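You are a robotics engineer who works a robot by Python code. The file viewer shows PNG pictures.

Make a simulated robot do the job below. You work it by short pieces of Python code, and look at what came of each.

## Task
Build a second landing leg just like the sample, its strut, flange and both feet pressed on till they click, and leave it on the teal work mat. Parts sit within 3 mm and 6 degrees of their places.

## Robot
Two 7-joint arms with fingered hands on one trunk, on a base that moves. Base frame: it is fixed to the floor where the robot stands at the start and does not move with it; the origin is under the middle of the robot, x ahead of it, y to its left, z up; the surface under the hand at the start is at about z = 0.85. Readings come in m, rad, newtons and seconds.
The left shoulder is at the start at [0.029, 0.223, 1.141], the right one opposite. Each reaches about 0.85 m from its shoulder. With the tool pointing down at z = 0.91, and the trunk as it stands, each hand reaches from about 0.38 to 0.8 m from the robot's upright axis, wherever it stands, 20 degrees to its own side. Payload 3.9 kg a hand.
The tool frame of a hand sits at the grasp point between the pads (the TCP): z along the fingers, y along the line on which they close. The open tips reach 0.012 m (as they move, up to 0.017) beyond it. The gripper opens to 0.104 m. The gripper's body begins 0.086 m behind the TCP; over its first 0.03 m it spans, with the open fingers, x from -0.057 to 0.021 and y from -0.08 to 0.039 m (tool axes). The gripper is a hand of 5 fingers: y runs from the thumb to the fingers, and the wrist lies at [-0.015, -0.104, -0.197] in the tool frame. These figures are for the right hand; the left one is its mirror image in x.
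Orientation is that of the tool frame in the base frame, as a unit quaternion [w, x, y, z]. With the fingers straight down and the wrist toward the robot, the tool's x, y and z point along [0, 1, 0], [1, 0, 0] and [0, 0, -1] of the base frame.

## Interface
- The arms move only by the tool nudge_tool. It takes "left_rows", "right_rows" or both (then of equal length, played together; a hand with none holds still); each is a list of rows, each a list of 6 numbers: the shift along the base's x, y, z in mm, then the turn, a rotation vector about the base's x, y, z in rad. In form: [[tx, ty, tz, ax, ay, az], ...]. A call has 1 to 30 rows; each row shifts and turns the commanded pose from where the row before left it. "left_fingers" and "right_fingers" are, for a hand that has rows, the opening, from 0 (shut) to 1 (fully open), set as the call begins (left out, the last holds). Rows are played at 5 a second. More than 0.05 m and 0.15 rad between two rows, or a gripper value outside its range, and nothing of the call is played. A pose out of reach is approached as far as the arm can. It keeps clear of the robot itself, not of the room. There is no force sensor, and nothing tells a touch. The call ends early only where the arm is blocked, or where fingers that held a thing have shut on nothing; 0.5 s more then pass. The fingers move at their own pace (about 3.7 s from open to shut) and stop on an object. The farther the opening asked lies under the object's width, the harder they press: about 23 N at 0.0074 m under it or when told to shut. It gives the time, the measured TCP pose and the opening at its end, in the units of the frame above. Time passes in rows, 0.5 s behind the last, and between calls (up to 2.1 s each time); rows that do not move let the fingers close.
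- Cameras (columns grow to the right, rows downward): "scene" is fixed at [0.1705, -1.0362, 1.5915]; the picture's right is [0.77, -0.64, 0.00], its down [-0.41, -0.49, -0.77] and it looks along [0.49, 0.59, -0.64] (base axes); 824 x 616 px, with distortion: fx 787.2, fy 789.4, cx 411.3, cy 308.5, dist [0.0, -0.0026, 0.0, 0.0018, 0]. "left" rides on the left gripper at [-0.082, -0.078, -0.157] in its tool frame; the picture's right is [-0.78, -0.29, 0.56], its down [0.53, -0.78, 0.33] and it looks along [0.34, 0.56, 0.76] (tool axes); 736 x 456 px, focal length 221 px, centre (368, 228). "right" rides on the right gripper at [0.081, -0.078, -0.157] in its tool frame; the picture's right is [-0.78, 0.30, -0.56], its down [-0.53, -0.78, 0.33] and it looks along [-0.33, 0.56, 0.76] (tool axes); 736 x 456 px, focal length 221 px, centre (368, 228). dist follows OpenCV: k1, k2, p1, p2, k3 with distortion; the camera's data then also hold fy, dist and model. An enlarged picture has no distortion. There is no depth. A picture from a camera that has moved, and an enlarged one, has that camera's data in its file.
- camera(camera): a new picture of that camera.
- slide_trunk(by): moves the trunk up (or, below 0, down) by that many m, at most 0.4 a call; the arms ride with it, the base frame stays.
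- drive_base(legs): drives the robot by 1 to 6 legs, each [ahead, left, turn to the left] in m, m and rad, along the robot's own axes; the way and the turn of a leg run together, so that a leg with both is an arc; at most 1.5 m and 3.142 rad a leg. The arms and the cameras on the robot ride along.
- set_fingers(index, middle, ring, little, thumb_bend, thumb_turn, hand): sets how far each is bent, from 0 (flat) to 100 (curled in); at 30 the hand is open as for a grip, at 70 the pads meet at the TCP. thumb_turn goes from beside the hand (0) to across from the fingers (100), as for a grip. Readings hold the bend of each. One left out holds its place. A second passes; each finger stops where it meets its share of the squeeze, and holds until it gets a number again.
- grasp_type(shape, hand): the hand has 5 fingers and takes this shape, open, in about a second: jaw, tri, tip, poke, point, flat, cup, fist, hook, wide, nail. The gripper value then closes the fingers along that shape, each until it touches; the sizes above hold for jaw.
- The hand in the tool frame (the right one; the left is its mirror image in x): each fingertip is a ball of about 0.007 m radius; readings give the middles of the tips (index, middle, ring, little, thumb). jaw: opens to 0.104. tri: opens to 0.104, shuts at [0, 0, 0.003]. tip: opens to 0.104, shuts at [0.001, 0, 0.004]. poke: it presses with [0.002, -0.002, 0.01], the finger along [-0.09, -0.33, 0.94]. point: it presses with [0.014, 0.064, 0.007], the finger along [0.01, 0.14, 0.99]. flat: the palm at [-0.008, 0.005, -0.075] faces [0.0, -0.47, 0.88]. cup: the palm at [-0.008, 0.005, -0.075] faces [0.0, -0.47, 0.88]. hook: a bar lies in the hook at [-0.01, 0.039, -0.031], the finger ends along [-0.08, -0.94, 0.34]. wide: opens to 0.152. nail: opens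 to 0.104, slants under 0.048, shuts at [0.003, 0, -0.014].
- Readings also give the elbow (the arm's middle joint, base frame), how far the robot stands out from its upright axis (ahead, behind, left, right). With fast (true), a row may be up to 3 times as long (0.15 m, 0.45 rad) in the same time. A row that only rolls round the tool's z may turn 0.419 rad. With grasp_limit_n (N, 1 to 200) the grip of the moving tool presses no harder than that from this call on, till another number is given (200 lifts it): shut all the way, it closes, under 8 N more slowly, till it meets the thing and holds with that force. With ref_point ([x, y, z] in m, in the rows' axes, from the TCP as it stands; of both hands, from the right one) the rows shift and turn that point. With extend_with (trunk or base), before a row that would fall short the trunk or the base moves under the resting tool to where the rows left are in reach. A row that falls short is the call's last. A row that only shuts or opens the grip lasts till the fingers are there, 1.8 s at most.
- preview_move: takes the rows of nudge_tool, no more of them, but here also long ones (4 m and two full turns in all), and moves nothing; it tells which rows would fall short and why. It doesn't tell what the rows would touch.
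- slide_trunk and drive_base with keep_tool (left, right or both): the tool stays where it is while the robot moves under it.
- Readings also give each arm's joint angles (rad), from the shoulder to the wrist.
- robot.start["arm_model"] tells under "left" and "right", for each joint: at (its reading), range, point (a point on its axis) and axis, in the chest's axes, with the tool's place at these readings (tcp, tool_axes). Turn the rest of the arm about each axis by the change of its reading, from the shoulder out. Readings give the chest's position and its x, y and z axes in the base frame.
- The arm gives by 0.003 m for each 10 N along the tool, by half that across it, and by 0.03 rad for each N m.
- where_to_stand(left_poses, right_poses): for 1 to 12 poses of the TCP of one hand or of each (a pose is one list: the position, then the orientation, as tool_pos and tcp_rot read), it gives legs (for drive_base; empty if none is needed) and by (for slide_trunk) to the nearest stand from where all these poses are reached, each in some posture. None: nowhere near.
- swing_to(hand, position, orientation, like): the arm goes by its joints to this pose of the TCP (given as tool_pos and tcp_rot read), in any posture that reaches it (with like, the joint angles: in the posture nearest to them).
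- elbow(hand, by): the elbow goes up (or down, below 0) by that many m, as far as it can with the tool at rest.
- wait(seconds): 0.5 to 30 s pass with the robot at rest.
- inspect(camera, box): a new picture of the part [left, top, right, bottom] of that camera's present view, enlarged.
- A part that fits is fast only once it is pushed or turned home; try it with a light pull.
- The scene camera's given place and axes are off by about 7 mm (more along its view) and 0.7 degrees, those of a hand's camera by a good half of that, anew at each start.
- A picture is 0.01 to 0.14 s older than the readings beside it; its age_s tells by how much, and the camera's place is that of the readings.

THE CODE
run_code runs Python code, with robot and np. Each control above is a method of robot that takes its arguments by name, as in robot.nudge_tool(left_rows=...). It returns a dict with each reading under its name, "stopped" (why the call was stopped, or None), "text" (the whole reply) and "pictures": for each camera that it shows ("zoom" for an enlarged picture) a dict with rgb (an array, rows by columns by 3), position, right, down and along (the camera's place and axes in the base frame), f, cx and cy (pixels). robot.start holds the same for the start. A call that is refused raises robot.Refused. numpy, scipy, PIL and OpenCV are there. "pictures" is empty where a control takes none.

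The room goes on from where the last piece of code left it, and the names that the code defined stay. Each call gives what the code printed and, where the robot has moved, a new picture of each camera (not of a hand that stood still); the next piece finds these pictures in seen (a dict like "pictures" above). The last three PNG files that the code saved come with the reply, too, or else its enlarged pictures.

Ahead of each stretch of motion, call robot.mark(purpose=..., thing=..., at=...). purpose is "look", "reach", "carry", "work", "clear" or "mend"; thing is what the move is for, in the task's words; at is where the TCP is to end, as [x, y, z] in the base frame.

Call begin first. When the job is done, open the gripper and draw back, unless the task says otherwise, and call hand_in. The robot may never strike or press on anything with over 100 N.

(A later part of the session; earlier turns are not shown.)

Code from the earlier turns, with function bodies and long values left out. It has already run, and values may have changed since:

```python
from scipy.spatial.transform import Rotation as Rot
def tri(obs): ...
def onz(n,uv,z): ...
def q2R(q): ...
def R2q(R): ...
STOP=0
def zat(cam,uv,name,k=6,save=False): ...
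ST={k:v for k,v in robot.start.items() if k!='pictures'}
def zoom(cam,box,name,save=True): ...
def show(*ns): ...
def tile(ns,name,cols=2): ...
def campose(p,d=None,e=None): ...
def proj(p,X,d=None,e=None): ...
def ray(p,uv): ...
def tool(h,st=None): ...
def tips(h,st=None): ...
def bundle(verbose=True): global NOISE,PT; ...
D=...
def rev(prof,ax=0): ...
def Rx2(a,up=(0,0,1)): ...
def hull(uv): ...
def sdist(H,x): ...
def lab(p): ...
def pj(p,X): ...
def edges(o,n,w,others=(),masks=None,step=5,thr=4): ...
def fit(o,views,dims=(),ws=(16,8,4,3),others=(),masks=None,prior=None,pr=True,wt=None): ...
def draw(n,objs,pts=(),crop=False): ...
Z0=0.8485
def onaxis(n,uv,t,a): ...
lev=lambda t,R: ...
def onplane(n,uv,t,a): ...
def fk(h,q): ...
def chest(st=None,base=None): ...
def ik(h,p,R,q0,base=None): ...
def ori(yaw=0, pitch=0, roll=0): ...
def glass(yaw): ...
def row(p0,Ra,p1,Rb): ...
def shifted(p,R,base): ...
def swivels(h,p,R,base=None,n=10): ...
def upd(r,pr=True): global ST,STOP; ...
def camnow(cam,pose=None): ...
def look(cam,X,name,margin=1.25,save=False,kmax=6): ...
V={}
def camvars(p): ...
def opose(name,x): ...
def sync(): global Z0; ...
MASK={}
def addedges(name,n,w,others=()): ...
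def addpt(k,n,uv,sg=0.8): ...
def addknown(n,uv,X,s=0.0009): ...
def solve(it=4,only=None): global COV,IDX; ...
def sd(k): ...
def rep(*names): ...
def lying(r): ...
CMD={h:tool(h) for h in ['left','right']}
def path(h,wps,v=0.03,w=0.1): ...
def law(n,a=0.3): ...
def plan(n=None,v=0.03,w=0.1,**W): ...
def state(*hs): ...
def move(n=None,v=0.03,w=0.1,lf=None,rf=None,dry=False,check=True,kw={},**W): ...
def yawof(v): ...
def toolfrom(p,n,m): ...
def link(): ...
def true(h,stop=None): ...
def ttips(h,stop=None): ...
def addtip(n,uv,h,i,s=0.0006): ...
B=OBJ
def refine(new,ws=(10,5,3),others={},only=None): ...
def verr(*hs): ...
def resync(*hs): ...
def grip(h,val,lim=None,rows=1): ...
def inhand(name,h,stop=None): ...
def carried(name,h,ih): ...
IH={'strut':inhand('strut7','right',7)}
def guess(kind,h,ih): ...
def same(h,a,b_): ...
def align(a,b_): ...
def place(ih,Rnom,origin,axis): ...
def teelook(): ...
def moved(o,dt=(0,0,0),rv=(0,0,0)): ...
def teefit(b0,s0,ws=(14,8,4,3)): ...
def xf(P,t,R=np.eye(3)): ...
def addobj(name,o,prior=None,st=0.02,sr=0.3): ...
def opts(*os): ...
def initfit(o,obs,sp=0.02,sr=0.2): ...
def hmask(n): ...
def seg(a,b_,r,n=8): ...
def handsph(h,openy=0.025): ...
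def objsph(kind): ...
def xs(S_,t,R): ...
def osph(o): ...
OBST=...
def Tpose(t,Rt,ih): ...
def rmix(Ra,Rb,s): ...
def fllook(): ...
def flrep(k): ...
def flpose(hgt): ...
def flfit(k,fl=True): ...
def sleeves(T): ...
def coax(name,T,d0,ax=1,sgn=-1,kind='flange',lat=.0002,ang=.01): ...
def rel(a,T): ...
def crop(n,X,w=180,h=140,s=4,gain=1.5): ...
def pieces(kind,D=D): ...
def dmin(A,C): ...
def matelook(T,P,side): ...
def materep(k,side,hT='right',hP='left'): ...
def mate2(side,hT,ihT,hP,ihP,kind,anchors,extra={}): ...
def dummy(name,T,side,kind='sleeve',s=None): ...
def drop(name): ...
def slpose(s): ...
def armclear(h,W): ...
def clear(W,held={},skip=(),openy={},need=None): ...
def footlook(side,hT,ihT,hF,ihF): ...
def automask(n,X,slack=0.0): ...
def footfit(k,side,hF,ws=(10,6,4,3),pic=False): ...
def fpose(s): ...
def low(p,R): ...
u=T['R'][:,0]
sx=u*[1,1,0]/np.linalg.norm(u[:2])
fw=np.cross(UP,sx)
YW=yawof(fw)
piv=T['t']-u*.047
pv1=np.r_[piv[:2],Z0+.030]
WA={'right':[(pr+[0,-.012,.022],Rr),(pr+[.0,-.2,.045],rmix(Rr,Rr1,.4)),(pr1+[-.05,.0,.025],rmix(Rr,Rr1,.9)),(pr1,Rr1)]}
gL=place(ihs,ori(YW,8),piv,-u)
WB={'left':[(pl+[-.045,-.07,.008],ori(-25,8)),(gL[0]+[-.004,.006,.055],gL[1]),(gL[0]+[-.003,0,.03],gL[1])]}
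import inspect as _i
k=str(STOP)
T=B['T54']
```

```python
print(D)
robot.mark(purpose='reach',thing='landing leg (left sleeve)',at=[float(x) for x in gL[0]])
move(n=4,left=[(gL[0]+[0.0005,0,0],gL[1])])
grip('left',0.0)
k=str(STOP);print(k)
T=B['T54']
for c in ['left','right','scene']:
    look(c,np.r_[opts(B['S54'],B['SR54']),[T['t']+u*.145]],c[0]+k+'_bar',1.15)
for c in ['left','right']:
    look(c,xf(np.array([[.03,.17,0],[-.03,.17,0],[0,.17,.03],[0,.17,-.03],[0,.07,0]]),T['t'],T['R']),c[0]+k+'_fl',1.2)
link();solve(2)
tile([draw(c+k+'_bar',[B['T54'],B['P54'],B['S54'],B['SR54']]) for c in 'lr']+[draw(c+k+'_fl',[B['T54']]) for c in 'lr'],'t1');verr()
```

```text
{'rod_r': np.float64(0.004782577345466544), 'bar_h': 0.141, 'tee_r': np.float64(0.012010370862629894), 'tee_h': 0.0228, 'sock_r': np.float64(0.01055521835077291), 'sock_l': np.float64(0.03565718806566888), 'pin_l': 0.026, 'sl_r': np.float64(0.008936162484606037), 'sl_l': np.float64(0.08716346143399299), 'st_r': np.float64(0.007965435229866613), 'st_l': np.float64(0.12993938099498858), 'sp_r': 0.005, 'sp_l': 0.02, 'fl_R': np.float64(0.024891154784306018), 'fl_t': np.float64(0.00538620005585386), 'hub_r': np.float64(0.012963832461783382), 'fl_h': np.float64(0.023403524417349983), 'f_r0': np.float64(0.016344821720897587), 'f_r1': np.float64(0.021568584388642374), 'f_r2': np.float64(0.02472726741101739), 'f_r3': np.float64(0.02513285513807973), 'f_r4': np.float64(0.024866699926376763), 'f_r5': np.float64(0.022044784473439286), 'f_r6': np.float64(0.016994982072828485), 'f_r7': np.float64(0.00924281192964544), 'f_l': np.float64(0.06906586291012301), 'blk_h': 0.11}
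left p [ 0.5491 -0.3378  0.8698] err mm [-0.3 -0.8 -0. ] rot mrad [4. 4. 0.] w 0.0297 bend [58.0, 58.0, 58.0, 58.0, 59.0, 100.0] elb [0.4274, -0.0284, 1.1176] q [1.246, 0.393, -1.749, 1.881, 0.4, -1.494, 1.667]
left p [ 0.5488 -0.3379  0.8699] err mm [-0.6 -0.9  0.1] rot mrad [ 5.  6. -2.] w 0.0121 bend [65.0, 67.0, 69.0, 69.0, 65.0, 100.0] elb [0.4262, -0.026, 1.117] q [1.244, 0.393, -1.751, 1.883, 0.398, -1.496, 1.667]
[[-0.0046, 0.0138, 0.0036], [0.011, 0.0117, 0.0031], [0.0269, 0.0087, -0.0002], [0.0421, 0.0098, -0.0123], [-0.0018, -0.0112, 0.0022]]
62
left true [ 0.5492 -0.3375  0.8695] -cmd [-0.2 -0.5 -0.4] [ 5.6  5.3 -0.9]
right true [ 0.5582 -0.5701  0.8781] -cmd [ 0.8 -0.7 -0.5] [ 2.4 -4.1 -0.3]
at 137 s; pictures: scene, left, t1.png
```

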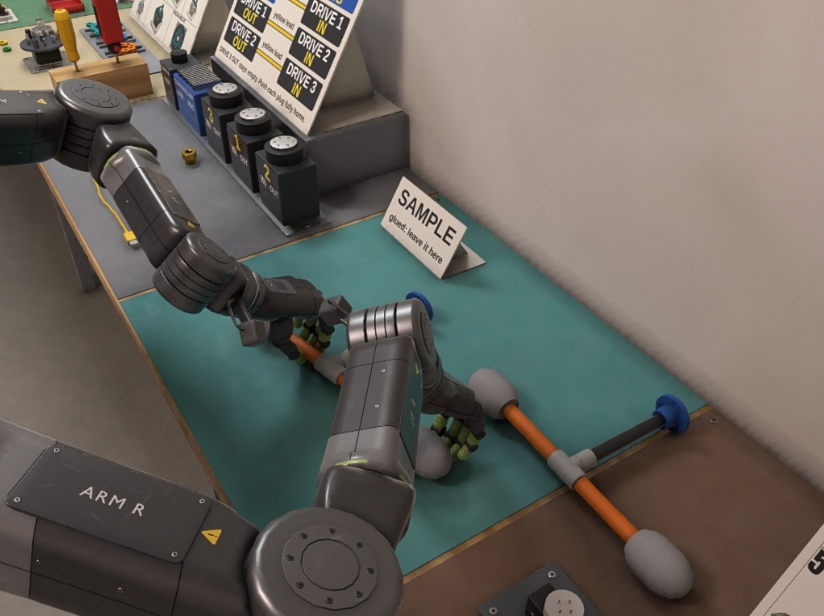

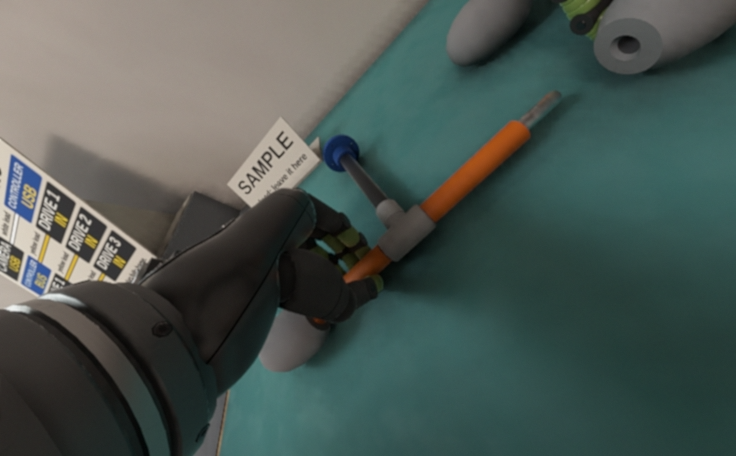

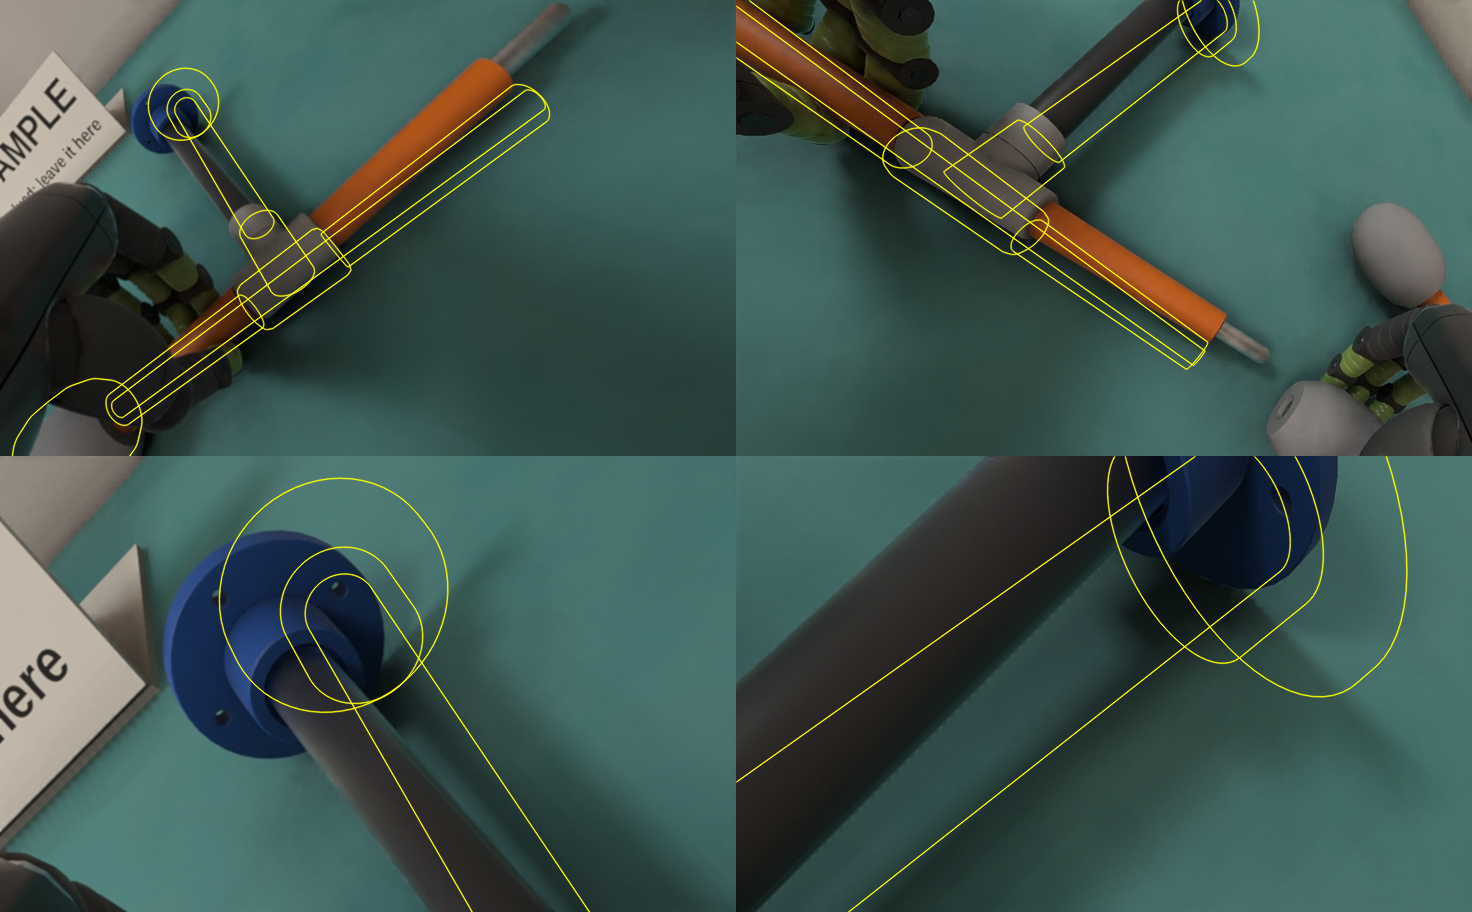

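```python
k='62'
for c in 'lr':
    for e in ['_bar','_fl']: MASK[c+k+e]=hmask(c+k+e)
MASK['r62_bar']=MASK['r62_bar']+automask('r62_bar',B['T54']['t'],0.05)
def rotabout(o,p,rv,dt=(0,0,0)):
    R=Rot.from_rotvec(rv).as_matrix();return dict(kind=o['kind'],t=p+R@(o['t']-p)+dt,R=R@o['R'])
pp=B['T54']['t']-u*.085
T0=rotabout(B['T54'],pp,[0,0,np.radians(6.0)],(0,0,0.001))
addobj('T62',T0)
coax('S62','T62',.069,ax=0,sgn=1,kind='sleeve',lat=.0007,ang=.004)
sync()
tile([draw(c+k+'_bar',[B['T62'],B['S62']]) for c in 'lr']+[draw(c+k+'_fl',[B['T62']]) for c in 'lr'],'t1')
```

```text
at 137 s; pictures: t1.png
```

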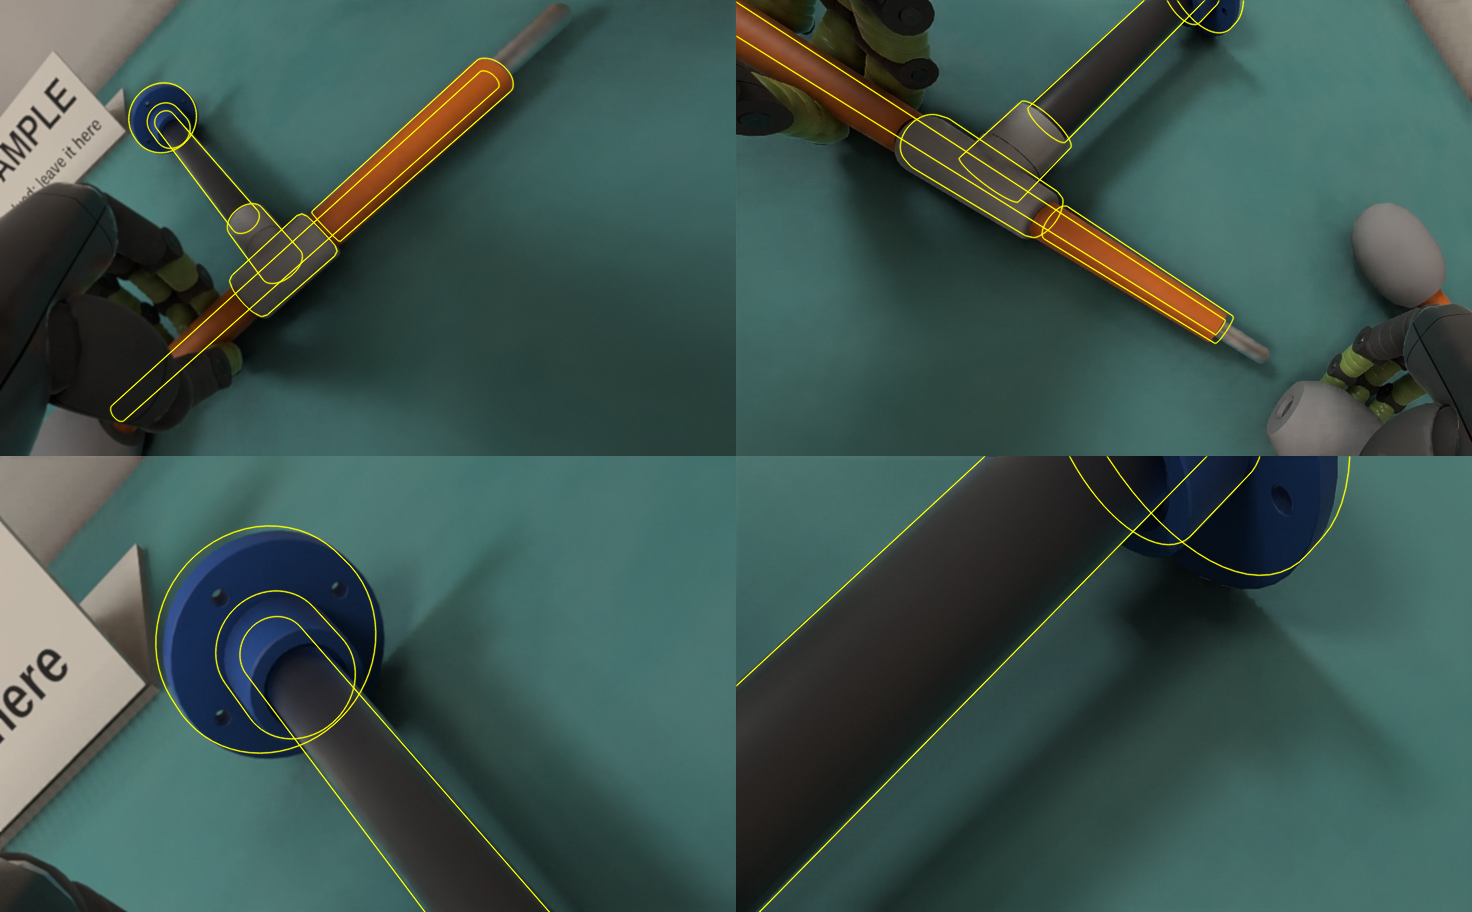

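```python
k='62'
for w in (14,8,5,3):
    dummy('dO','T62',-1)
    new={'T62':[c+k+e for c in 'lr' for e in['_bar','_fl']],'S62':['l62_bar','r62_bar']};oth={'T62':['S62','dO'],'S62':[]}
    refine(new,(w,),oth,only=None if w==3 else [q for q in V if (q[0]=='o' and q[1] in new) or (q[0]=='n' and q[2]==62)])
T=B['T62'];print(T['t'],T['R'].T,rel('S62','T62'))
IH['TL']=inhand('T62','left');print(IH['TL'])
tile([draw(c+k+'_bar',[B['T62'],B['S62']]) for c in 'lr']+[draw(c+k+'_fl',[B['T62']]) for c in 'lr'],'t1');verr()
ih=IH['TL'];s0=-ih[0][0]/ih[1][0,0];print('axis at tool x=0',ih[0]+ih[1][:,0]*s0,s0)
```

```text
T62 l62_bar 118 med px 0.13 | T62 l62_fl 209 med px 0.1 | T62 r62_bar 133 med px 0.06 | T62 r62_fl 193 med px 0.06 | S62 l62_bar 111 med px 0.02 | S62 r62_bar 96 med px 0.03 | cost 41
T62 l62_bar 115 med px 0.22 | T62 l62_fl 209 med px 0.17 | T62 r62_bar 135 med px 0.11 | T62 r62_fl 212 med px 0.1 | S62 l62_bar 112 med px 0.03 | S62 r62_bar 99 med px 0.05 | cost 74
T62 l62_bar 114 med px 0.34 | T62 l62_fl 210 med px 0.26 | T62 r62_bar 137 med px 0.18 | T62 r62_fl 216 med px 0.14 | S62 l62_bar 112 med px 0.05 | S62 r62_bar 99 med px 0.08 | cost 91
T62 l62_bar 114 med px 0.57 | T62 l62_fl 209 med px 0.39 | T62 r62_bar 138 med px 0.27 | T62 r62_fl 217 med px 0.21 | S62 l62_bar 112 med px 0.08 | S62 r62_bar 99 med px 0.11 | cost 2634
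[ 0.5566 -0.3834  0.867 ] [[ 0.1416 -0.9887 -0.0491]
 [ 0.9895  0.1398  0.0376]
 [-0.0303 -0.0539  0.9981]] (array([66.01, -0.07, -0.16]), array([ 1., -0.,  0.]))
(array([-0.0458,  0.0105,  0.0005]), array([[-0.9785,  0.2061,  0.0097],
       [ 0.2061,  0.9737,  0.0968],
       [ 0.0105,  0.0967, -0.9953]]))
left true [ 0.5492 -0.3371  0.8692] -cmd [-0.2 -0.1 -0.6] [ 5.7  5.8 -0.7]
right true [ 0.5582 -0.5706  0.8783] -cmd [ 0.8 -1.1 -0.3] [ 2.4 -4.4 -0.4]
axis at tool x=0 [ 0.      0.0008 -0.    ] -0.04679891725102138
at 137 s; pictures: t1.png
```

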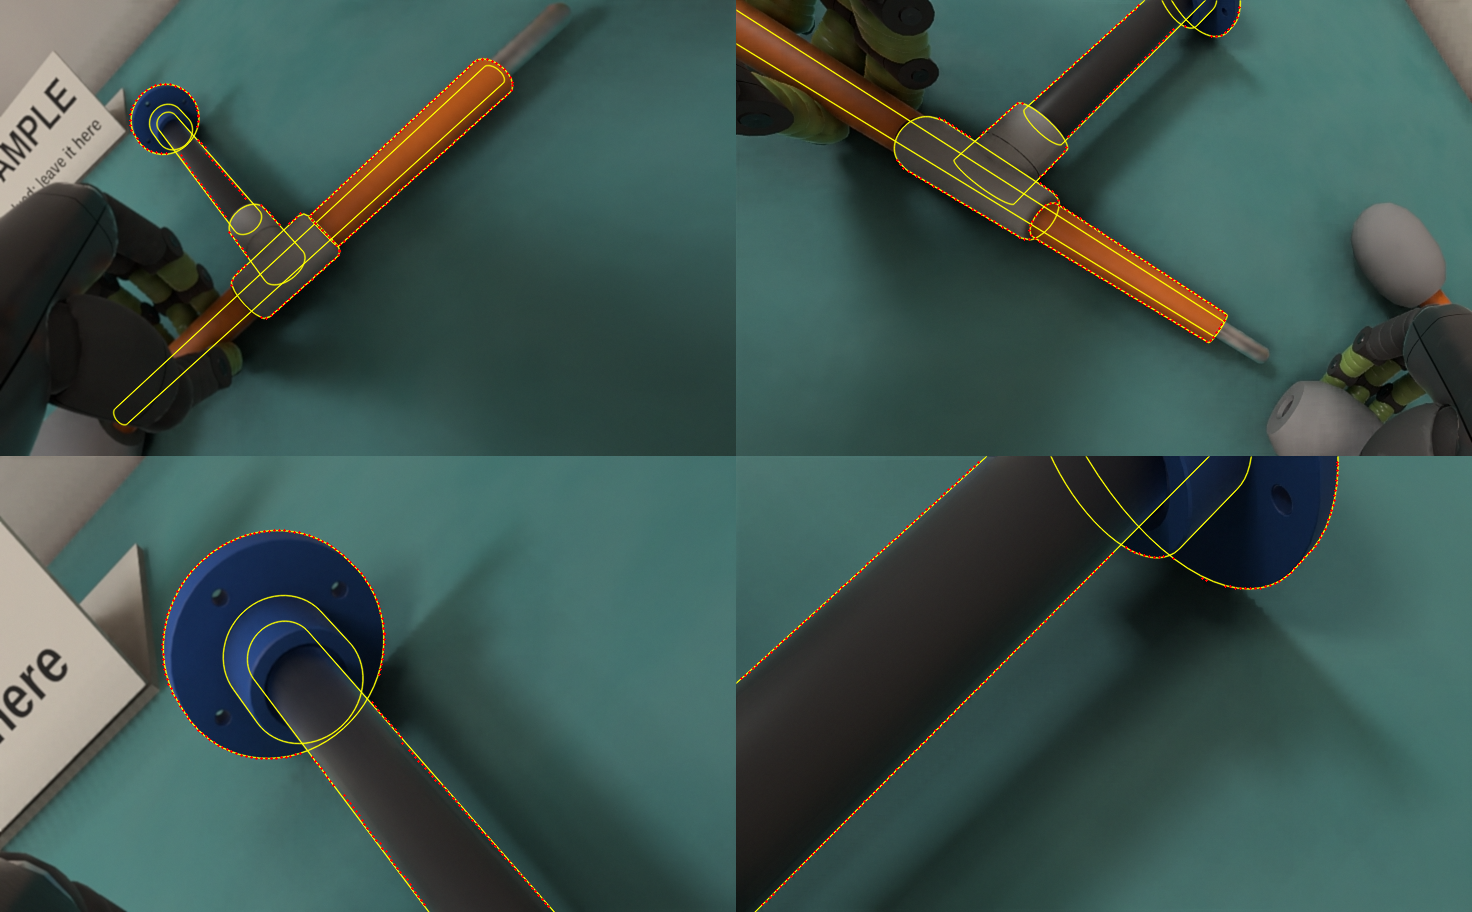

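```python
T=B['T62'];u=T['R'][:,0];tl,Rl=true('left')
piv=T['t']-u*0.0468
C0={h:CMD[h] for h in CMD}
def plan2(yawdeg,dp=0.0,dx=0.0,over=0.0):
    a=np.radians(yawdeg);s_=np.array([np.sin(a),-np.cos(a),0])
    s_o=s_+[0,0,over];s_o/=np.linalg.norm(s_o)
    dR=Rot.from_rotvec(s_*np.radians(dp)).as_matrix()@align(u,s_o)
    pv=np.array([piv[0]+dx,piv[1],Z0+0.030])
    pl=(pv+dR@(C0['left'][0]-piv),dR@C0['left'][1])
    Tc=pv+s_*0.0468
    pre=place(IH['fR'],C0['right'][1],Tc+s_*0.155,s_);end=place(IH['fR'],C0['right'][1],Tc+s_*0.104,s_)
    return pl,pre,end,s_,Tc
for yw,dp in [(2.1,0),(2.1,4),(5,0),(5,4),(8.1,0),(8.1,4),(8.1,-4)]:
    pl,pre,end,s_,Tc=plan2(yw,dp);print('yaw',yw,dp,pl[1][:,2])
    clear(dict(left=[pl],right=[pre]),held={'right':('foot',IH['fR'])},openy={'left':.012,'right':.026},skip=[k for k in OBST if k.startswith('f') or k.startswith('sl')])
    CMD['left']=pl;CMD['right']=pre
    clear(dict(right=[end]),held={'right':('foot',IH['fR'])},openy={'left':.012,'right':.026})
    CMD.update(C0)
print(list(OBST))
```

```text
yaw 2.1 0 [ 0.1369 -0.0118 -0.9905]
left-T -8@0.32; right_load-mat 5@1.00; left-mat 6@0.00; right-mat 10@1.00; left-Tb 12@0.00; right_load-T 15@1.00; right-T 34@1.00
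right_load-T -7@0.98; right_load-mat 5@0.00; right-mat 10@0.00; right-T 15@0.96; right-left 28@1.00
yaw 2.1 4 [ 0.2056 -0.0093 -0.9786]
left-T -8@0.40; right_load-mat 5@1.00; left-mat 6@0.00; right-mat 10@1.00; left-Tb 12@0.00; right_load-T 15@1.00; right-T 34@1.00
right_load-T -7@0.98; right_load-mat 5@0.00; right-mat 10@0.00; right-T 15@0.96; right-left 40@1.00
yaw 5 0 [ 0.1385 -0.0048 -0.9904]
left-T -8@0.30; right_load-mat 5@1.00; left-mat 6@0.00; right-mat 10@1.00; left-Tb 12@0.00; right_load-T 16@0.52; right-T 34@0.00; right-sample 37@1.00
right_load-T -5@0.98; right_load-mat 5@0.00; right-mat 10@0.00; right-T 15@0.96; right-left 29@1.00; right-sample 35@0.66
yaw 5 4 [ 0.207   0.0012 -0.9783]
left-T -8@0.38; right_load-mat 5@1.00; left-mat 6@0.00; right-mat 10@1.00; left-Tb 12@0.00; right_load-T 16@0.52; right-T 34@0.00; right-sample 37@1.00
right_load-T -5@0.98; right_load-mat 5@0.00; right-mat 10@0.00; right-T 15@0.96; right-sample 35@0.66; right-left 40@1.00
yaw 8.1 0 [ 0.1399  0.0029 -0.9902]
left-T -8@0.28; right_load-mat 5@1.00; left-mat 6@0.00; right-mat 10@1.00; left-Tb 12@0.00; right_load-T 17@0.22; right-sample 25@1.00; right-T 34@0.00
right_load-T 0@1.00; right_load-mat 5@0.00; right-mat 10@0.00; right-T 12@0.98; right-sample 23@0.54; right-left 29@1.00
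yaw 8.1 4 [ 0.2079  0.0126 -0.9781]
left-T -8@0.36; right_load-mat 5@1.00; left-mat 6@0.00; right-mat 10@1.00; left-Tb 12@0.00; right_load-T 17@0.22; right-sample 25@1.00; right-T 34@0.00
right_load-T 0@1.00; right_load-mat 5@0.00; right-mat 10@0.00; right-T 12@0.98; right-sample 23@0.54; right-left 41@1.00
yaw 8.1 -4 [ 0.0711 -0.0069 -0.9974]
left-T -8@0.24; right_load-mat 5@1.00; left-mat 6@0.00; right-mat 10@1.00; left-Tb 12@0.00; right_load-T 17@0.22; right-sample 25@1.00; right-T 34@0.00
right_load-T 0@1.00; right_load-mat 5@0.00; right-mat 10@0.00; right-T 12@0.98; right-left 17@1.00; right-sample 23@0.54
['sign', 'sample', 'wall', 'rig', 'T', 'Tb']
at 137 s; pictures: none, as the robot has not moved
```

```python
pl,pre,end,s_,Tc=plan2(8.1,4)
robot.mark(purpose='carry',thing='second foot onto the right pin',at=[float(x) for x in pre[0]])
move(n=5,left=[pl],right=[pre])
Tg=guess('Tf','left',IH['TL'])
# flange stays on the mat: roll guess about bar
def rollto(Tg,zfl):
    y=Tg['R'][:,1];a=np.arcsin((zfl-Tg['t'][2])/.170)-np.arcsin(y[2]);return moved(Tg,rv=Tg['R'][:,0]*a)
Tg=rollto(Tg,Z0+0.0249);t_,R_=tool('left');IH['TL']=(R_.T@(Tg['t']-t_),R_.T@Tg['R'])
k=footlook(1,'left',IH['TL'],'right',IH['fR']);sync()
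tile([draw(c+k+e,[B['T'+k],B['P'+k],B['S'+k]]) for e in ['_m','_T','_fl'] for c in 'lr'],'t1')
```

```text
left p [ 0.5489 -0.3372  0.8797] err mm [-0.4 -0.2 -0.5] rot mrad [7. 3. 4.] w 0.0116 bend [65.0, 67.0, 69.0, 69.0, 65.0, 100.0] elb [0.4218, -0.0212, 1.1163] q [1.236, 0.41, -1.759, 1.934, 0.302, -1.515, 1.719]
right p [ 0.5824 -0.5643  0.8777] err mm [-0.8  1.  -0.8] rot mrad [ 3.  0. -1.] w 0.0376 bend [55.0, 55.0, 57.0, 60.0, 55.0, 100.0] elb [0.2975, -0.7826, 1.1381] q [1.211, 0.756, -1.44, 1.616, 1.049, -1.11, 0.627]
at 140 s; pictures: scene, right, left, t1.png
```

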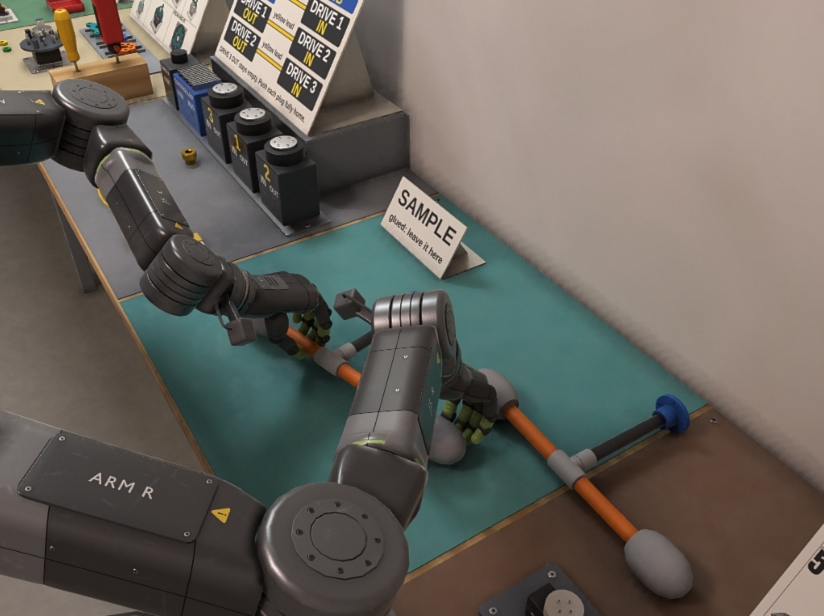

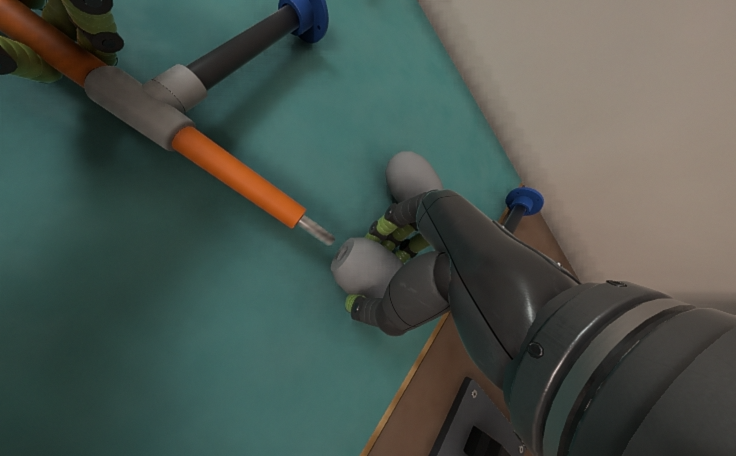

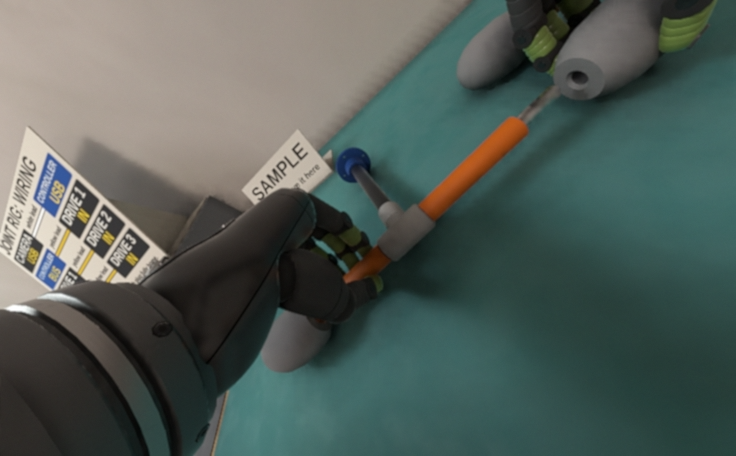

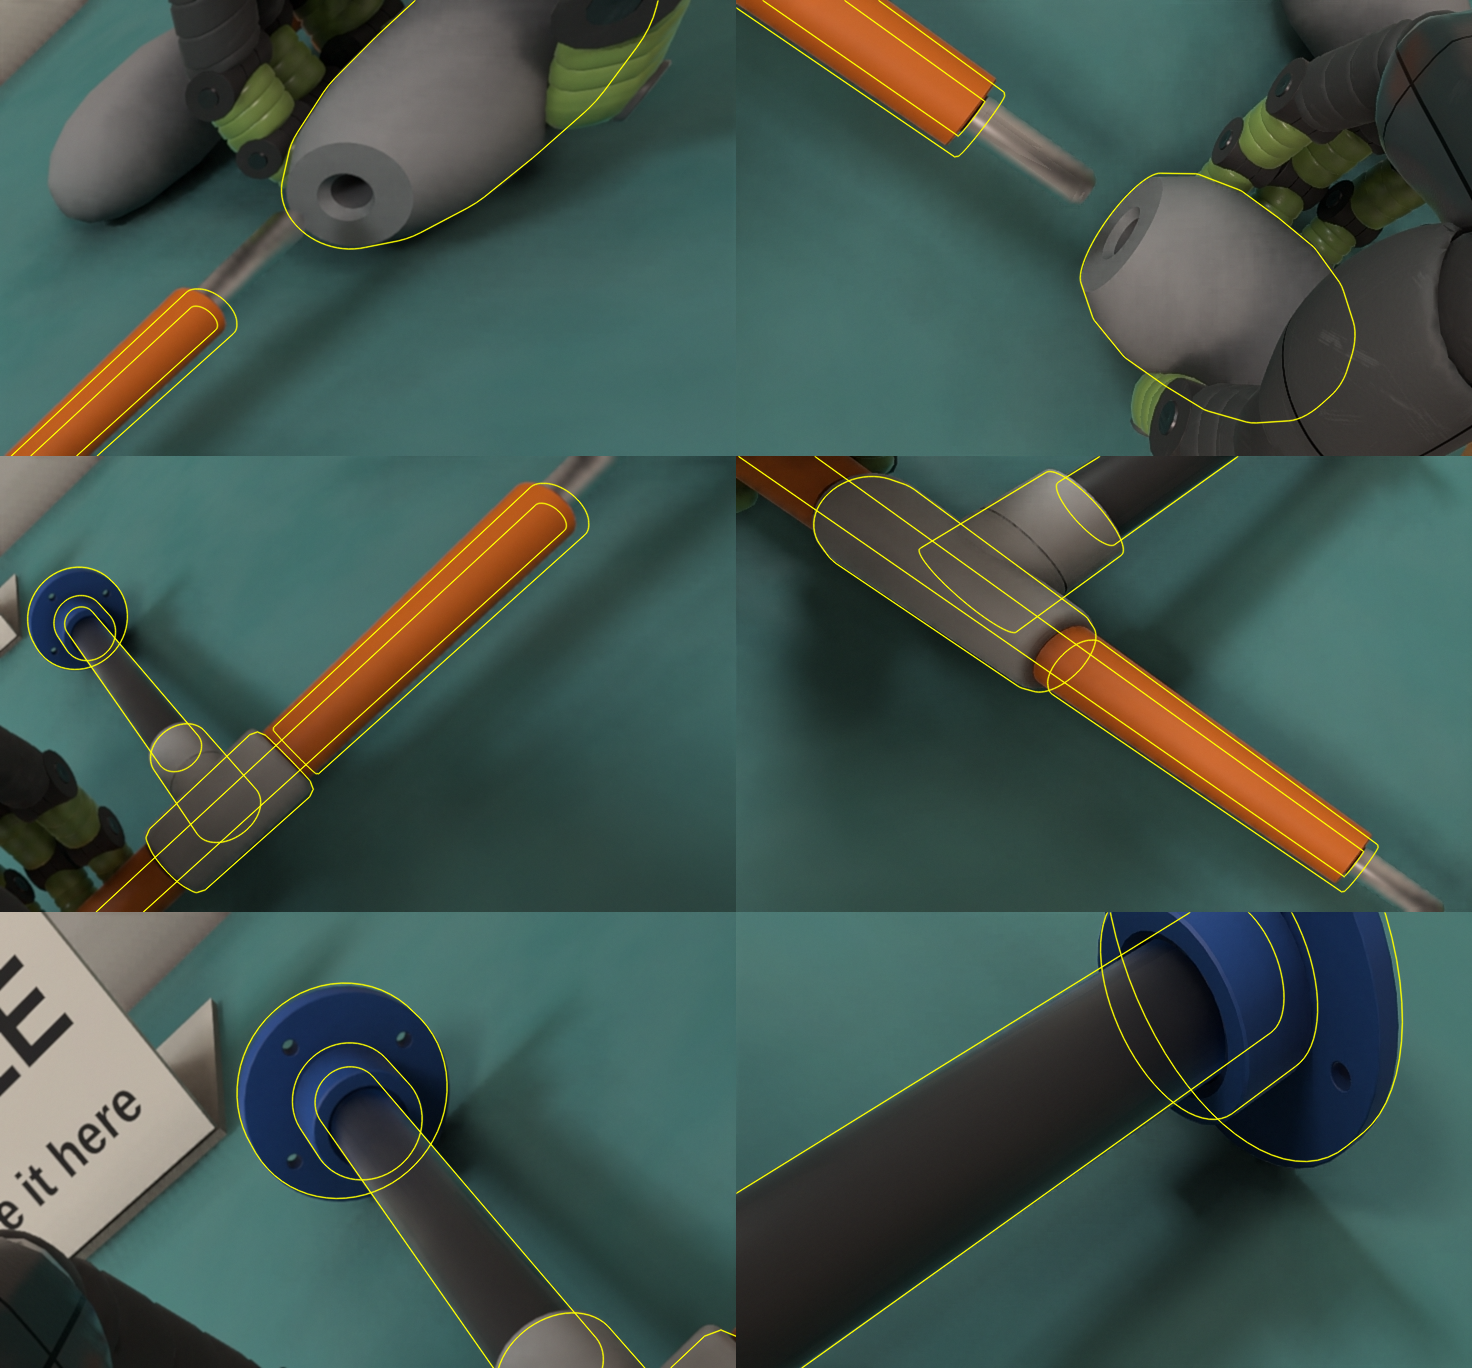

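```python
ihF=footfit(k,1,'right',ws=(14,10,6,4,3))
T=B['T'+k];P=B['P'+k]
ring=lambda o,s,r:[o['t']+o['R']@np.array([s,r*np.cos(a),r*np.sin(a)]) for a in np.linspace(0,2*np.pi,8,endpoint=False)]
tile([draw(n%k,[B['T'+k],B['P'+k],B['S'+k]],[T['t']+T['R'][:,0]*.141,P['t']]) for n in ['l%s_m','r%s_m']],'t1')
```

```text
T63 l63_T 162 med px 0.43 | T63 l63_fl 218 med px 0.22 | T63 r63_T 153 med px 0.42 | T63 r63_fl 260 med px 0.24 | S63 l63_T 175 med px 0.2 | S63 r63_T 173 med px 0.28 | P63 l63_m 102 med px 0.39 | P63 r63_m 88 med px 0.36 | P63 s63_m 91 med px 0.45 | cost 2722
T [ 0.5561 -0.3834  0.8811] [ 0.1462 -0.989   0.0228] [ 0.9884  0.1451 -0.0443]
mouth in T frame [154.3   -1.55  -5.25] axis [ 0.999  0.038 -0.03 ]
left true [ 0.5487 -0.3369  0.8797] -cmd [-0.6  0.  -0.5] [5.5 5.1 3. ]
right true [ 0.5826 -0.5641  0.8784] -cmd [-0.6  1.2 -0.1] [ 2.2 -0.6 -1.5]
P in hand [ 0.0284 -0.0001 -0.0012] [-0.9996 -0.0213  0.019 ]
sleeve (array([65.91,  0.22, -0.31]), array([ 1.   , -0.001,  0.   ]))
at 140 s; pictures: t1.png
```

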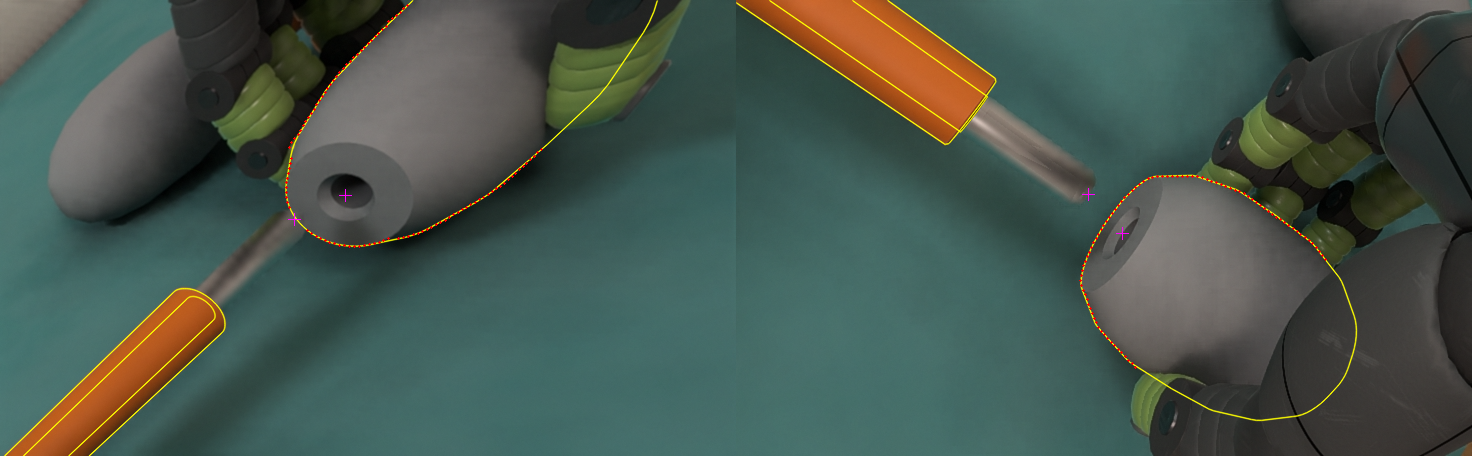

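```python
IH['fR']=ihF;IH['TL']=inhand('T'+k,'left')
T=B['T'+k];u=T['R'][:,0].copy()
W=dict(right=[place(IH['fR'],CMD['right'][1],T['t']+u*s+[0.0003,0,0.0005],u) for s in (.146,.138,.111)])
clear(W,held={'right':('foot',IH['fR'])},openy={'left':.012,'right':.026},skip=['T','Tb'])
robot.mark(purpose='work',thing='press the second foot onto the right pin',at=[float(x) for x in W['right'][-1][0]])
move(n=8,**W)
k=footlook(1,'left',IH['TL'],'right',IH['fR']);ihF=footfit(k,1,'right',ws=(14,10,6,4,3),pic=True)
```

```text
right_load-mat 4@0.00; right-mat 10@0.00; right-sample 25@0.00; right-left 45@1.00
STOPPED stopped in row 8 (left hand): the held thing left the tool; the commanded pose is now the measured one
right p [ 0.577  -0.5193  0.884 ] err mm [-0.3  1.8 -0. ] rot mrad [6. 3. 4.] w 0.0372 bend [55.0, 55.0, 57.0, 60.0, 55.0, 99.0] elb [0.3209, -0.7624, 1.135] q [1.234, 0.663, -1.468, 1.66, 0.969, -1.199, 0.794]
t: 141.8
left_tool_pos: [0.5489, -0.3372, 0.8799]
left_tcp_rot: [0.063, 0.725, 0.681, 0.081]
left_gripper_width: 0.0055
left_shape: jaw
left_bend: [72.0, 70.0, 71.0, 70.0, 70.0, 100.0]
left_fingertips: [[-0.0067, 0.0036, 0.0011], [0.0111, 0.0078, 0.0034], [0.0271, 0.004, -0.0015], [0.0421, 0.0092, -0.0133], [0.0033, 0.0025, -0.0021]]
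left_joint angles: [1.234, 0.41, -1.759, 1.934, 0.3, -1.515, 1.7
Traceback (most recent call last):
  File "code96", line 6, in <module>
    move(n=8,**W)
    ~~~~^^^^^^^^^
  File "code22", line 36, in move
    if r.get('stopped'): print(r['text'][:400]);raise RuntimeError('stopped')
                                                ^^^^^^^^^^^^^^^^^^^^^^^^^^^^^
RuntimeError: stopped
at 142 s; pictures: scene, right, left
```

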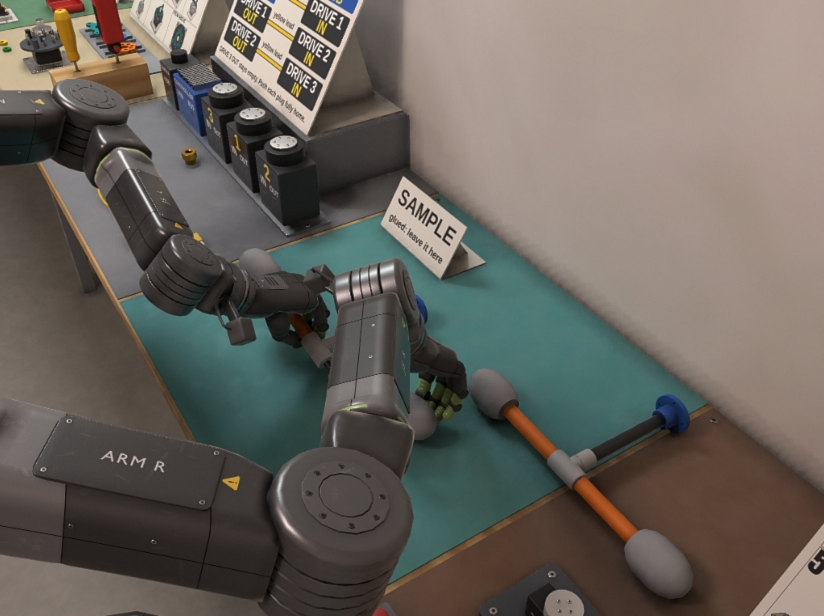

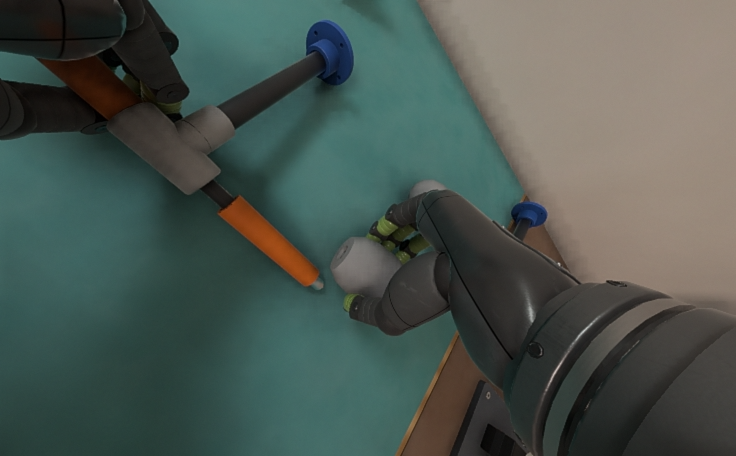

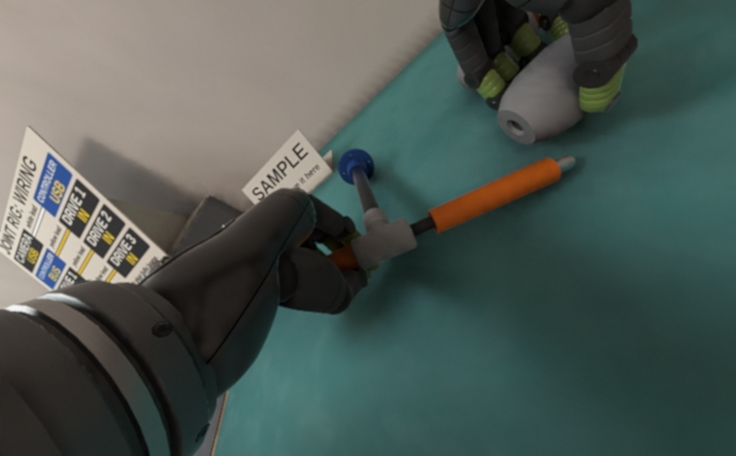

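```python
k=str(STOP);print(k);state();print(ST['left_fingertips'])
CMD['left']=tool('left');CMD['right']=tool('right')
pts=np.array([[.55,-.24,.93],[.55,-.33,.89],[.57,-.51,.85],[.57,-.51,.89]])
for c in ['left','right','scene']:
    look(c,pts if c=='scene' else pts[1:],c[0]+k+'_bar',1.25)
    look(c,np.array([[.55,-.31,.91],[.55,-.37,.87],[.52,-.34,.88],[.58,-.34,.88]]),c[0]+k+'_g',1.2)
for c in ['left','right']:
    look(c,np.array([[.72,-.33,.875],[.72,-.40,.875],[.72,-.365,.905],[.72,-.365,.85],[.62,-.365,.88]]),c[0]+k+'_fl',1.2)
link();solve(2)
tile([c+k+e for e in ['_bar','_g'] for c in 'lr'],'t1');tile(['s'+k+'_bar','s'+k+'_g'],'t2')
```

```text
64
left p [ 0.5489 -0.3372  0.8799] err mm [-0.4 -0.2 -0.3] rot mrad [6. 5. 4.] w 0.0055 bend [72.0, 70.0, 71.0, 70.0, 70.0, 100.0] elb [0.4228, -0.0232, 1.1164] q [1.234, 0.41, -1.759, 1.934, 0.3, -1.515, 1.719]
right p [ 0.577  -0.5193  0.884 ] err mm [-0.3  1.8 -0. ] rot mrad [6. 3. 4.] w 0.0372 bend [55.0, 55.0, 57.0, 60.0, 55.0, 99.0] elb [0.3209, -0.7624, 1.135] q [1.234, 0.663, -1.468, 1.66, 0.969, -1.199, 0.794]
[[-0.0067, 0.0036, 0.0011], [0.0111, 0.0078, 0.0034], [0.0271, 0.004, -0.0015], [0.0421, 0.0092, -0.0133], [0.0033, 0.0025, -0.0021]]
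at 143 s; pictures: t1.png, t2.png
```

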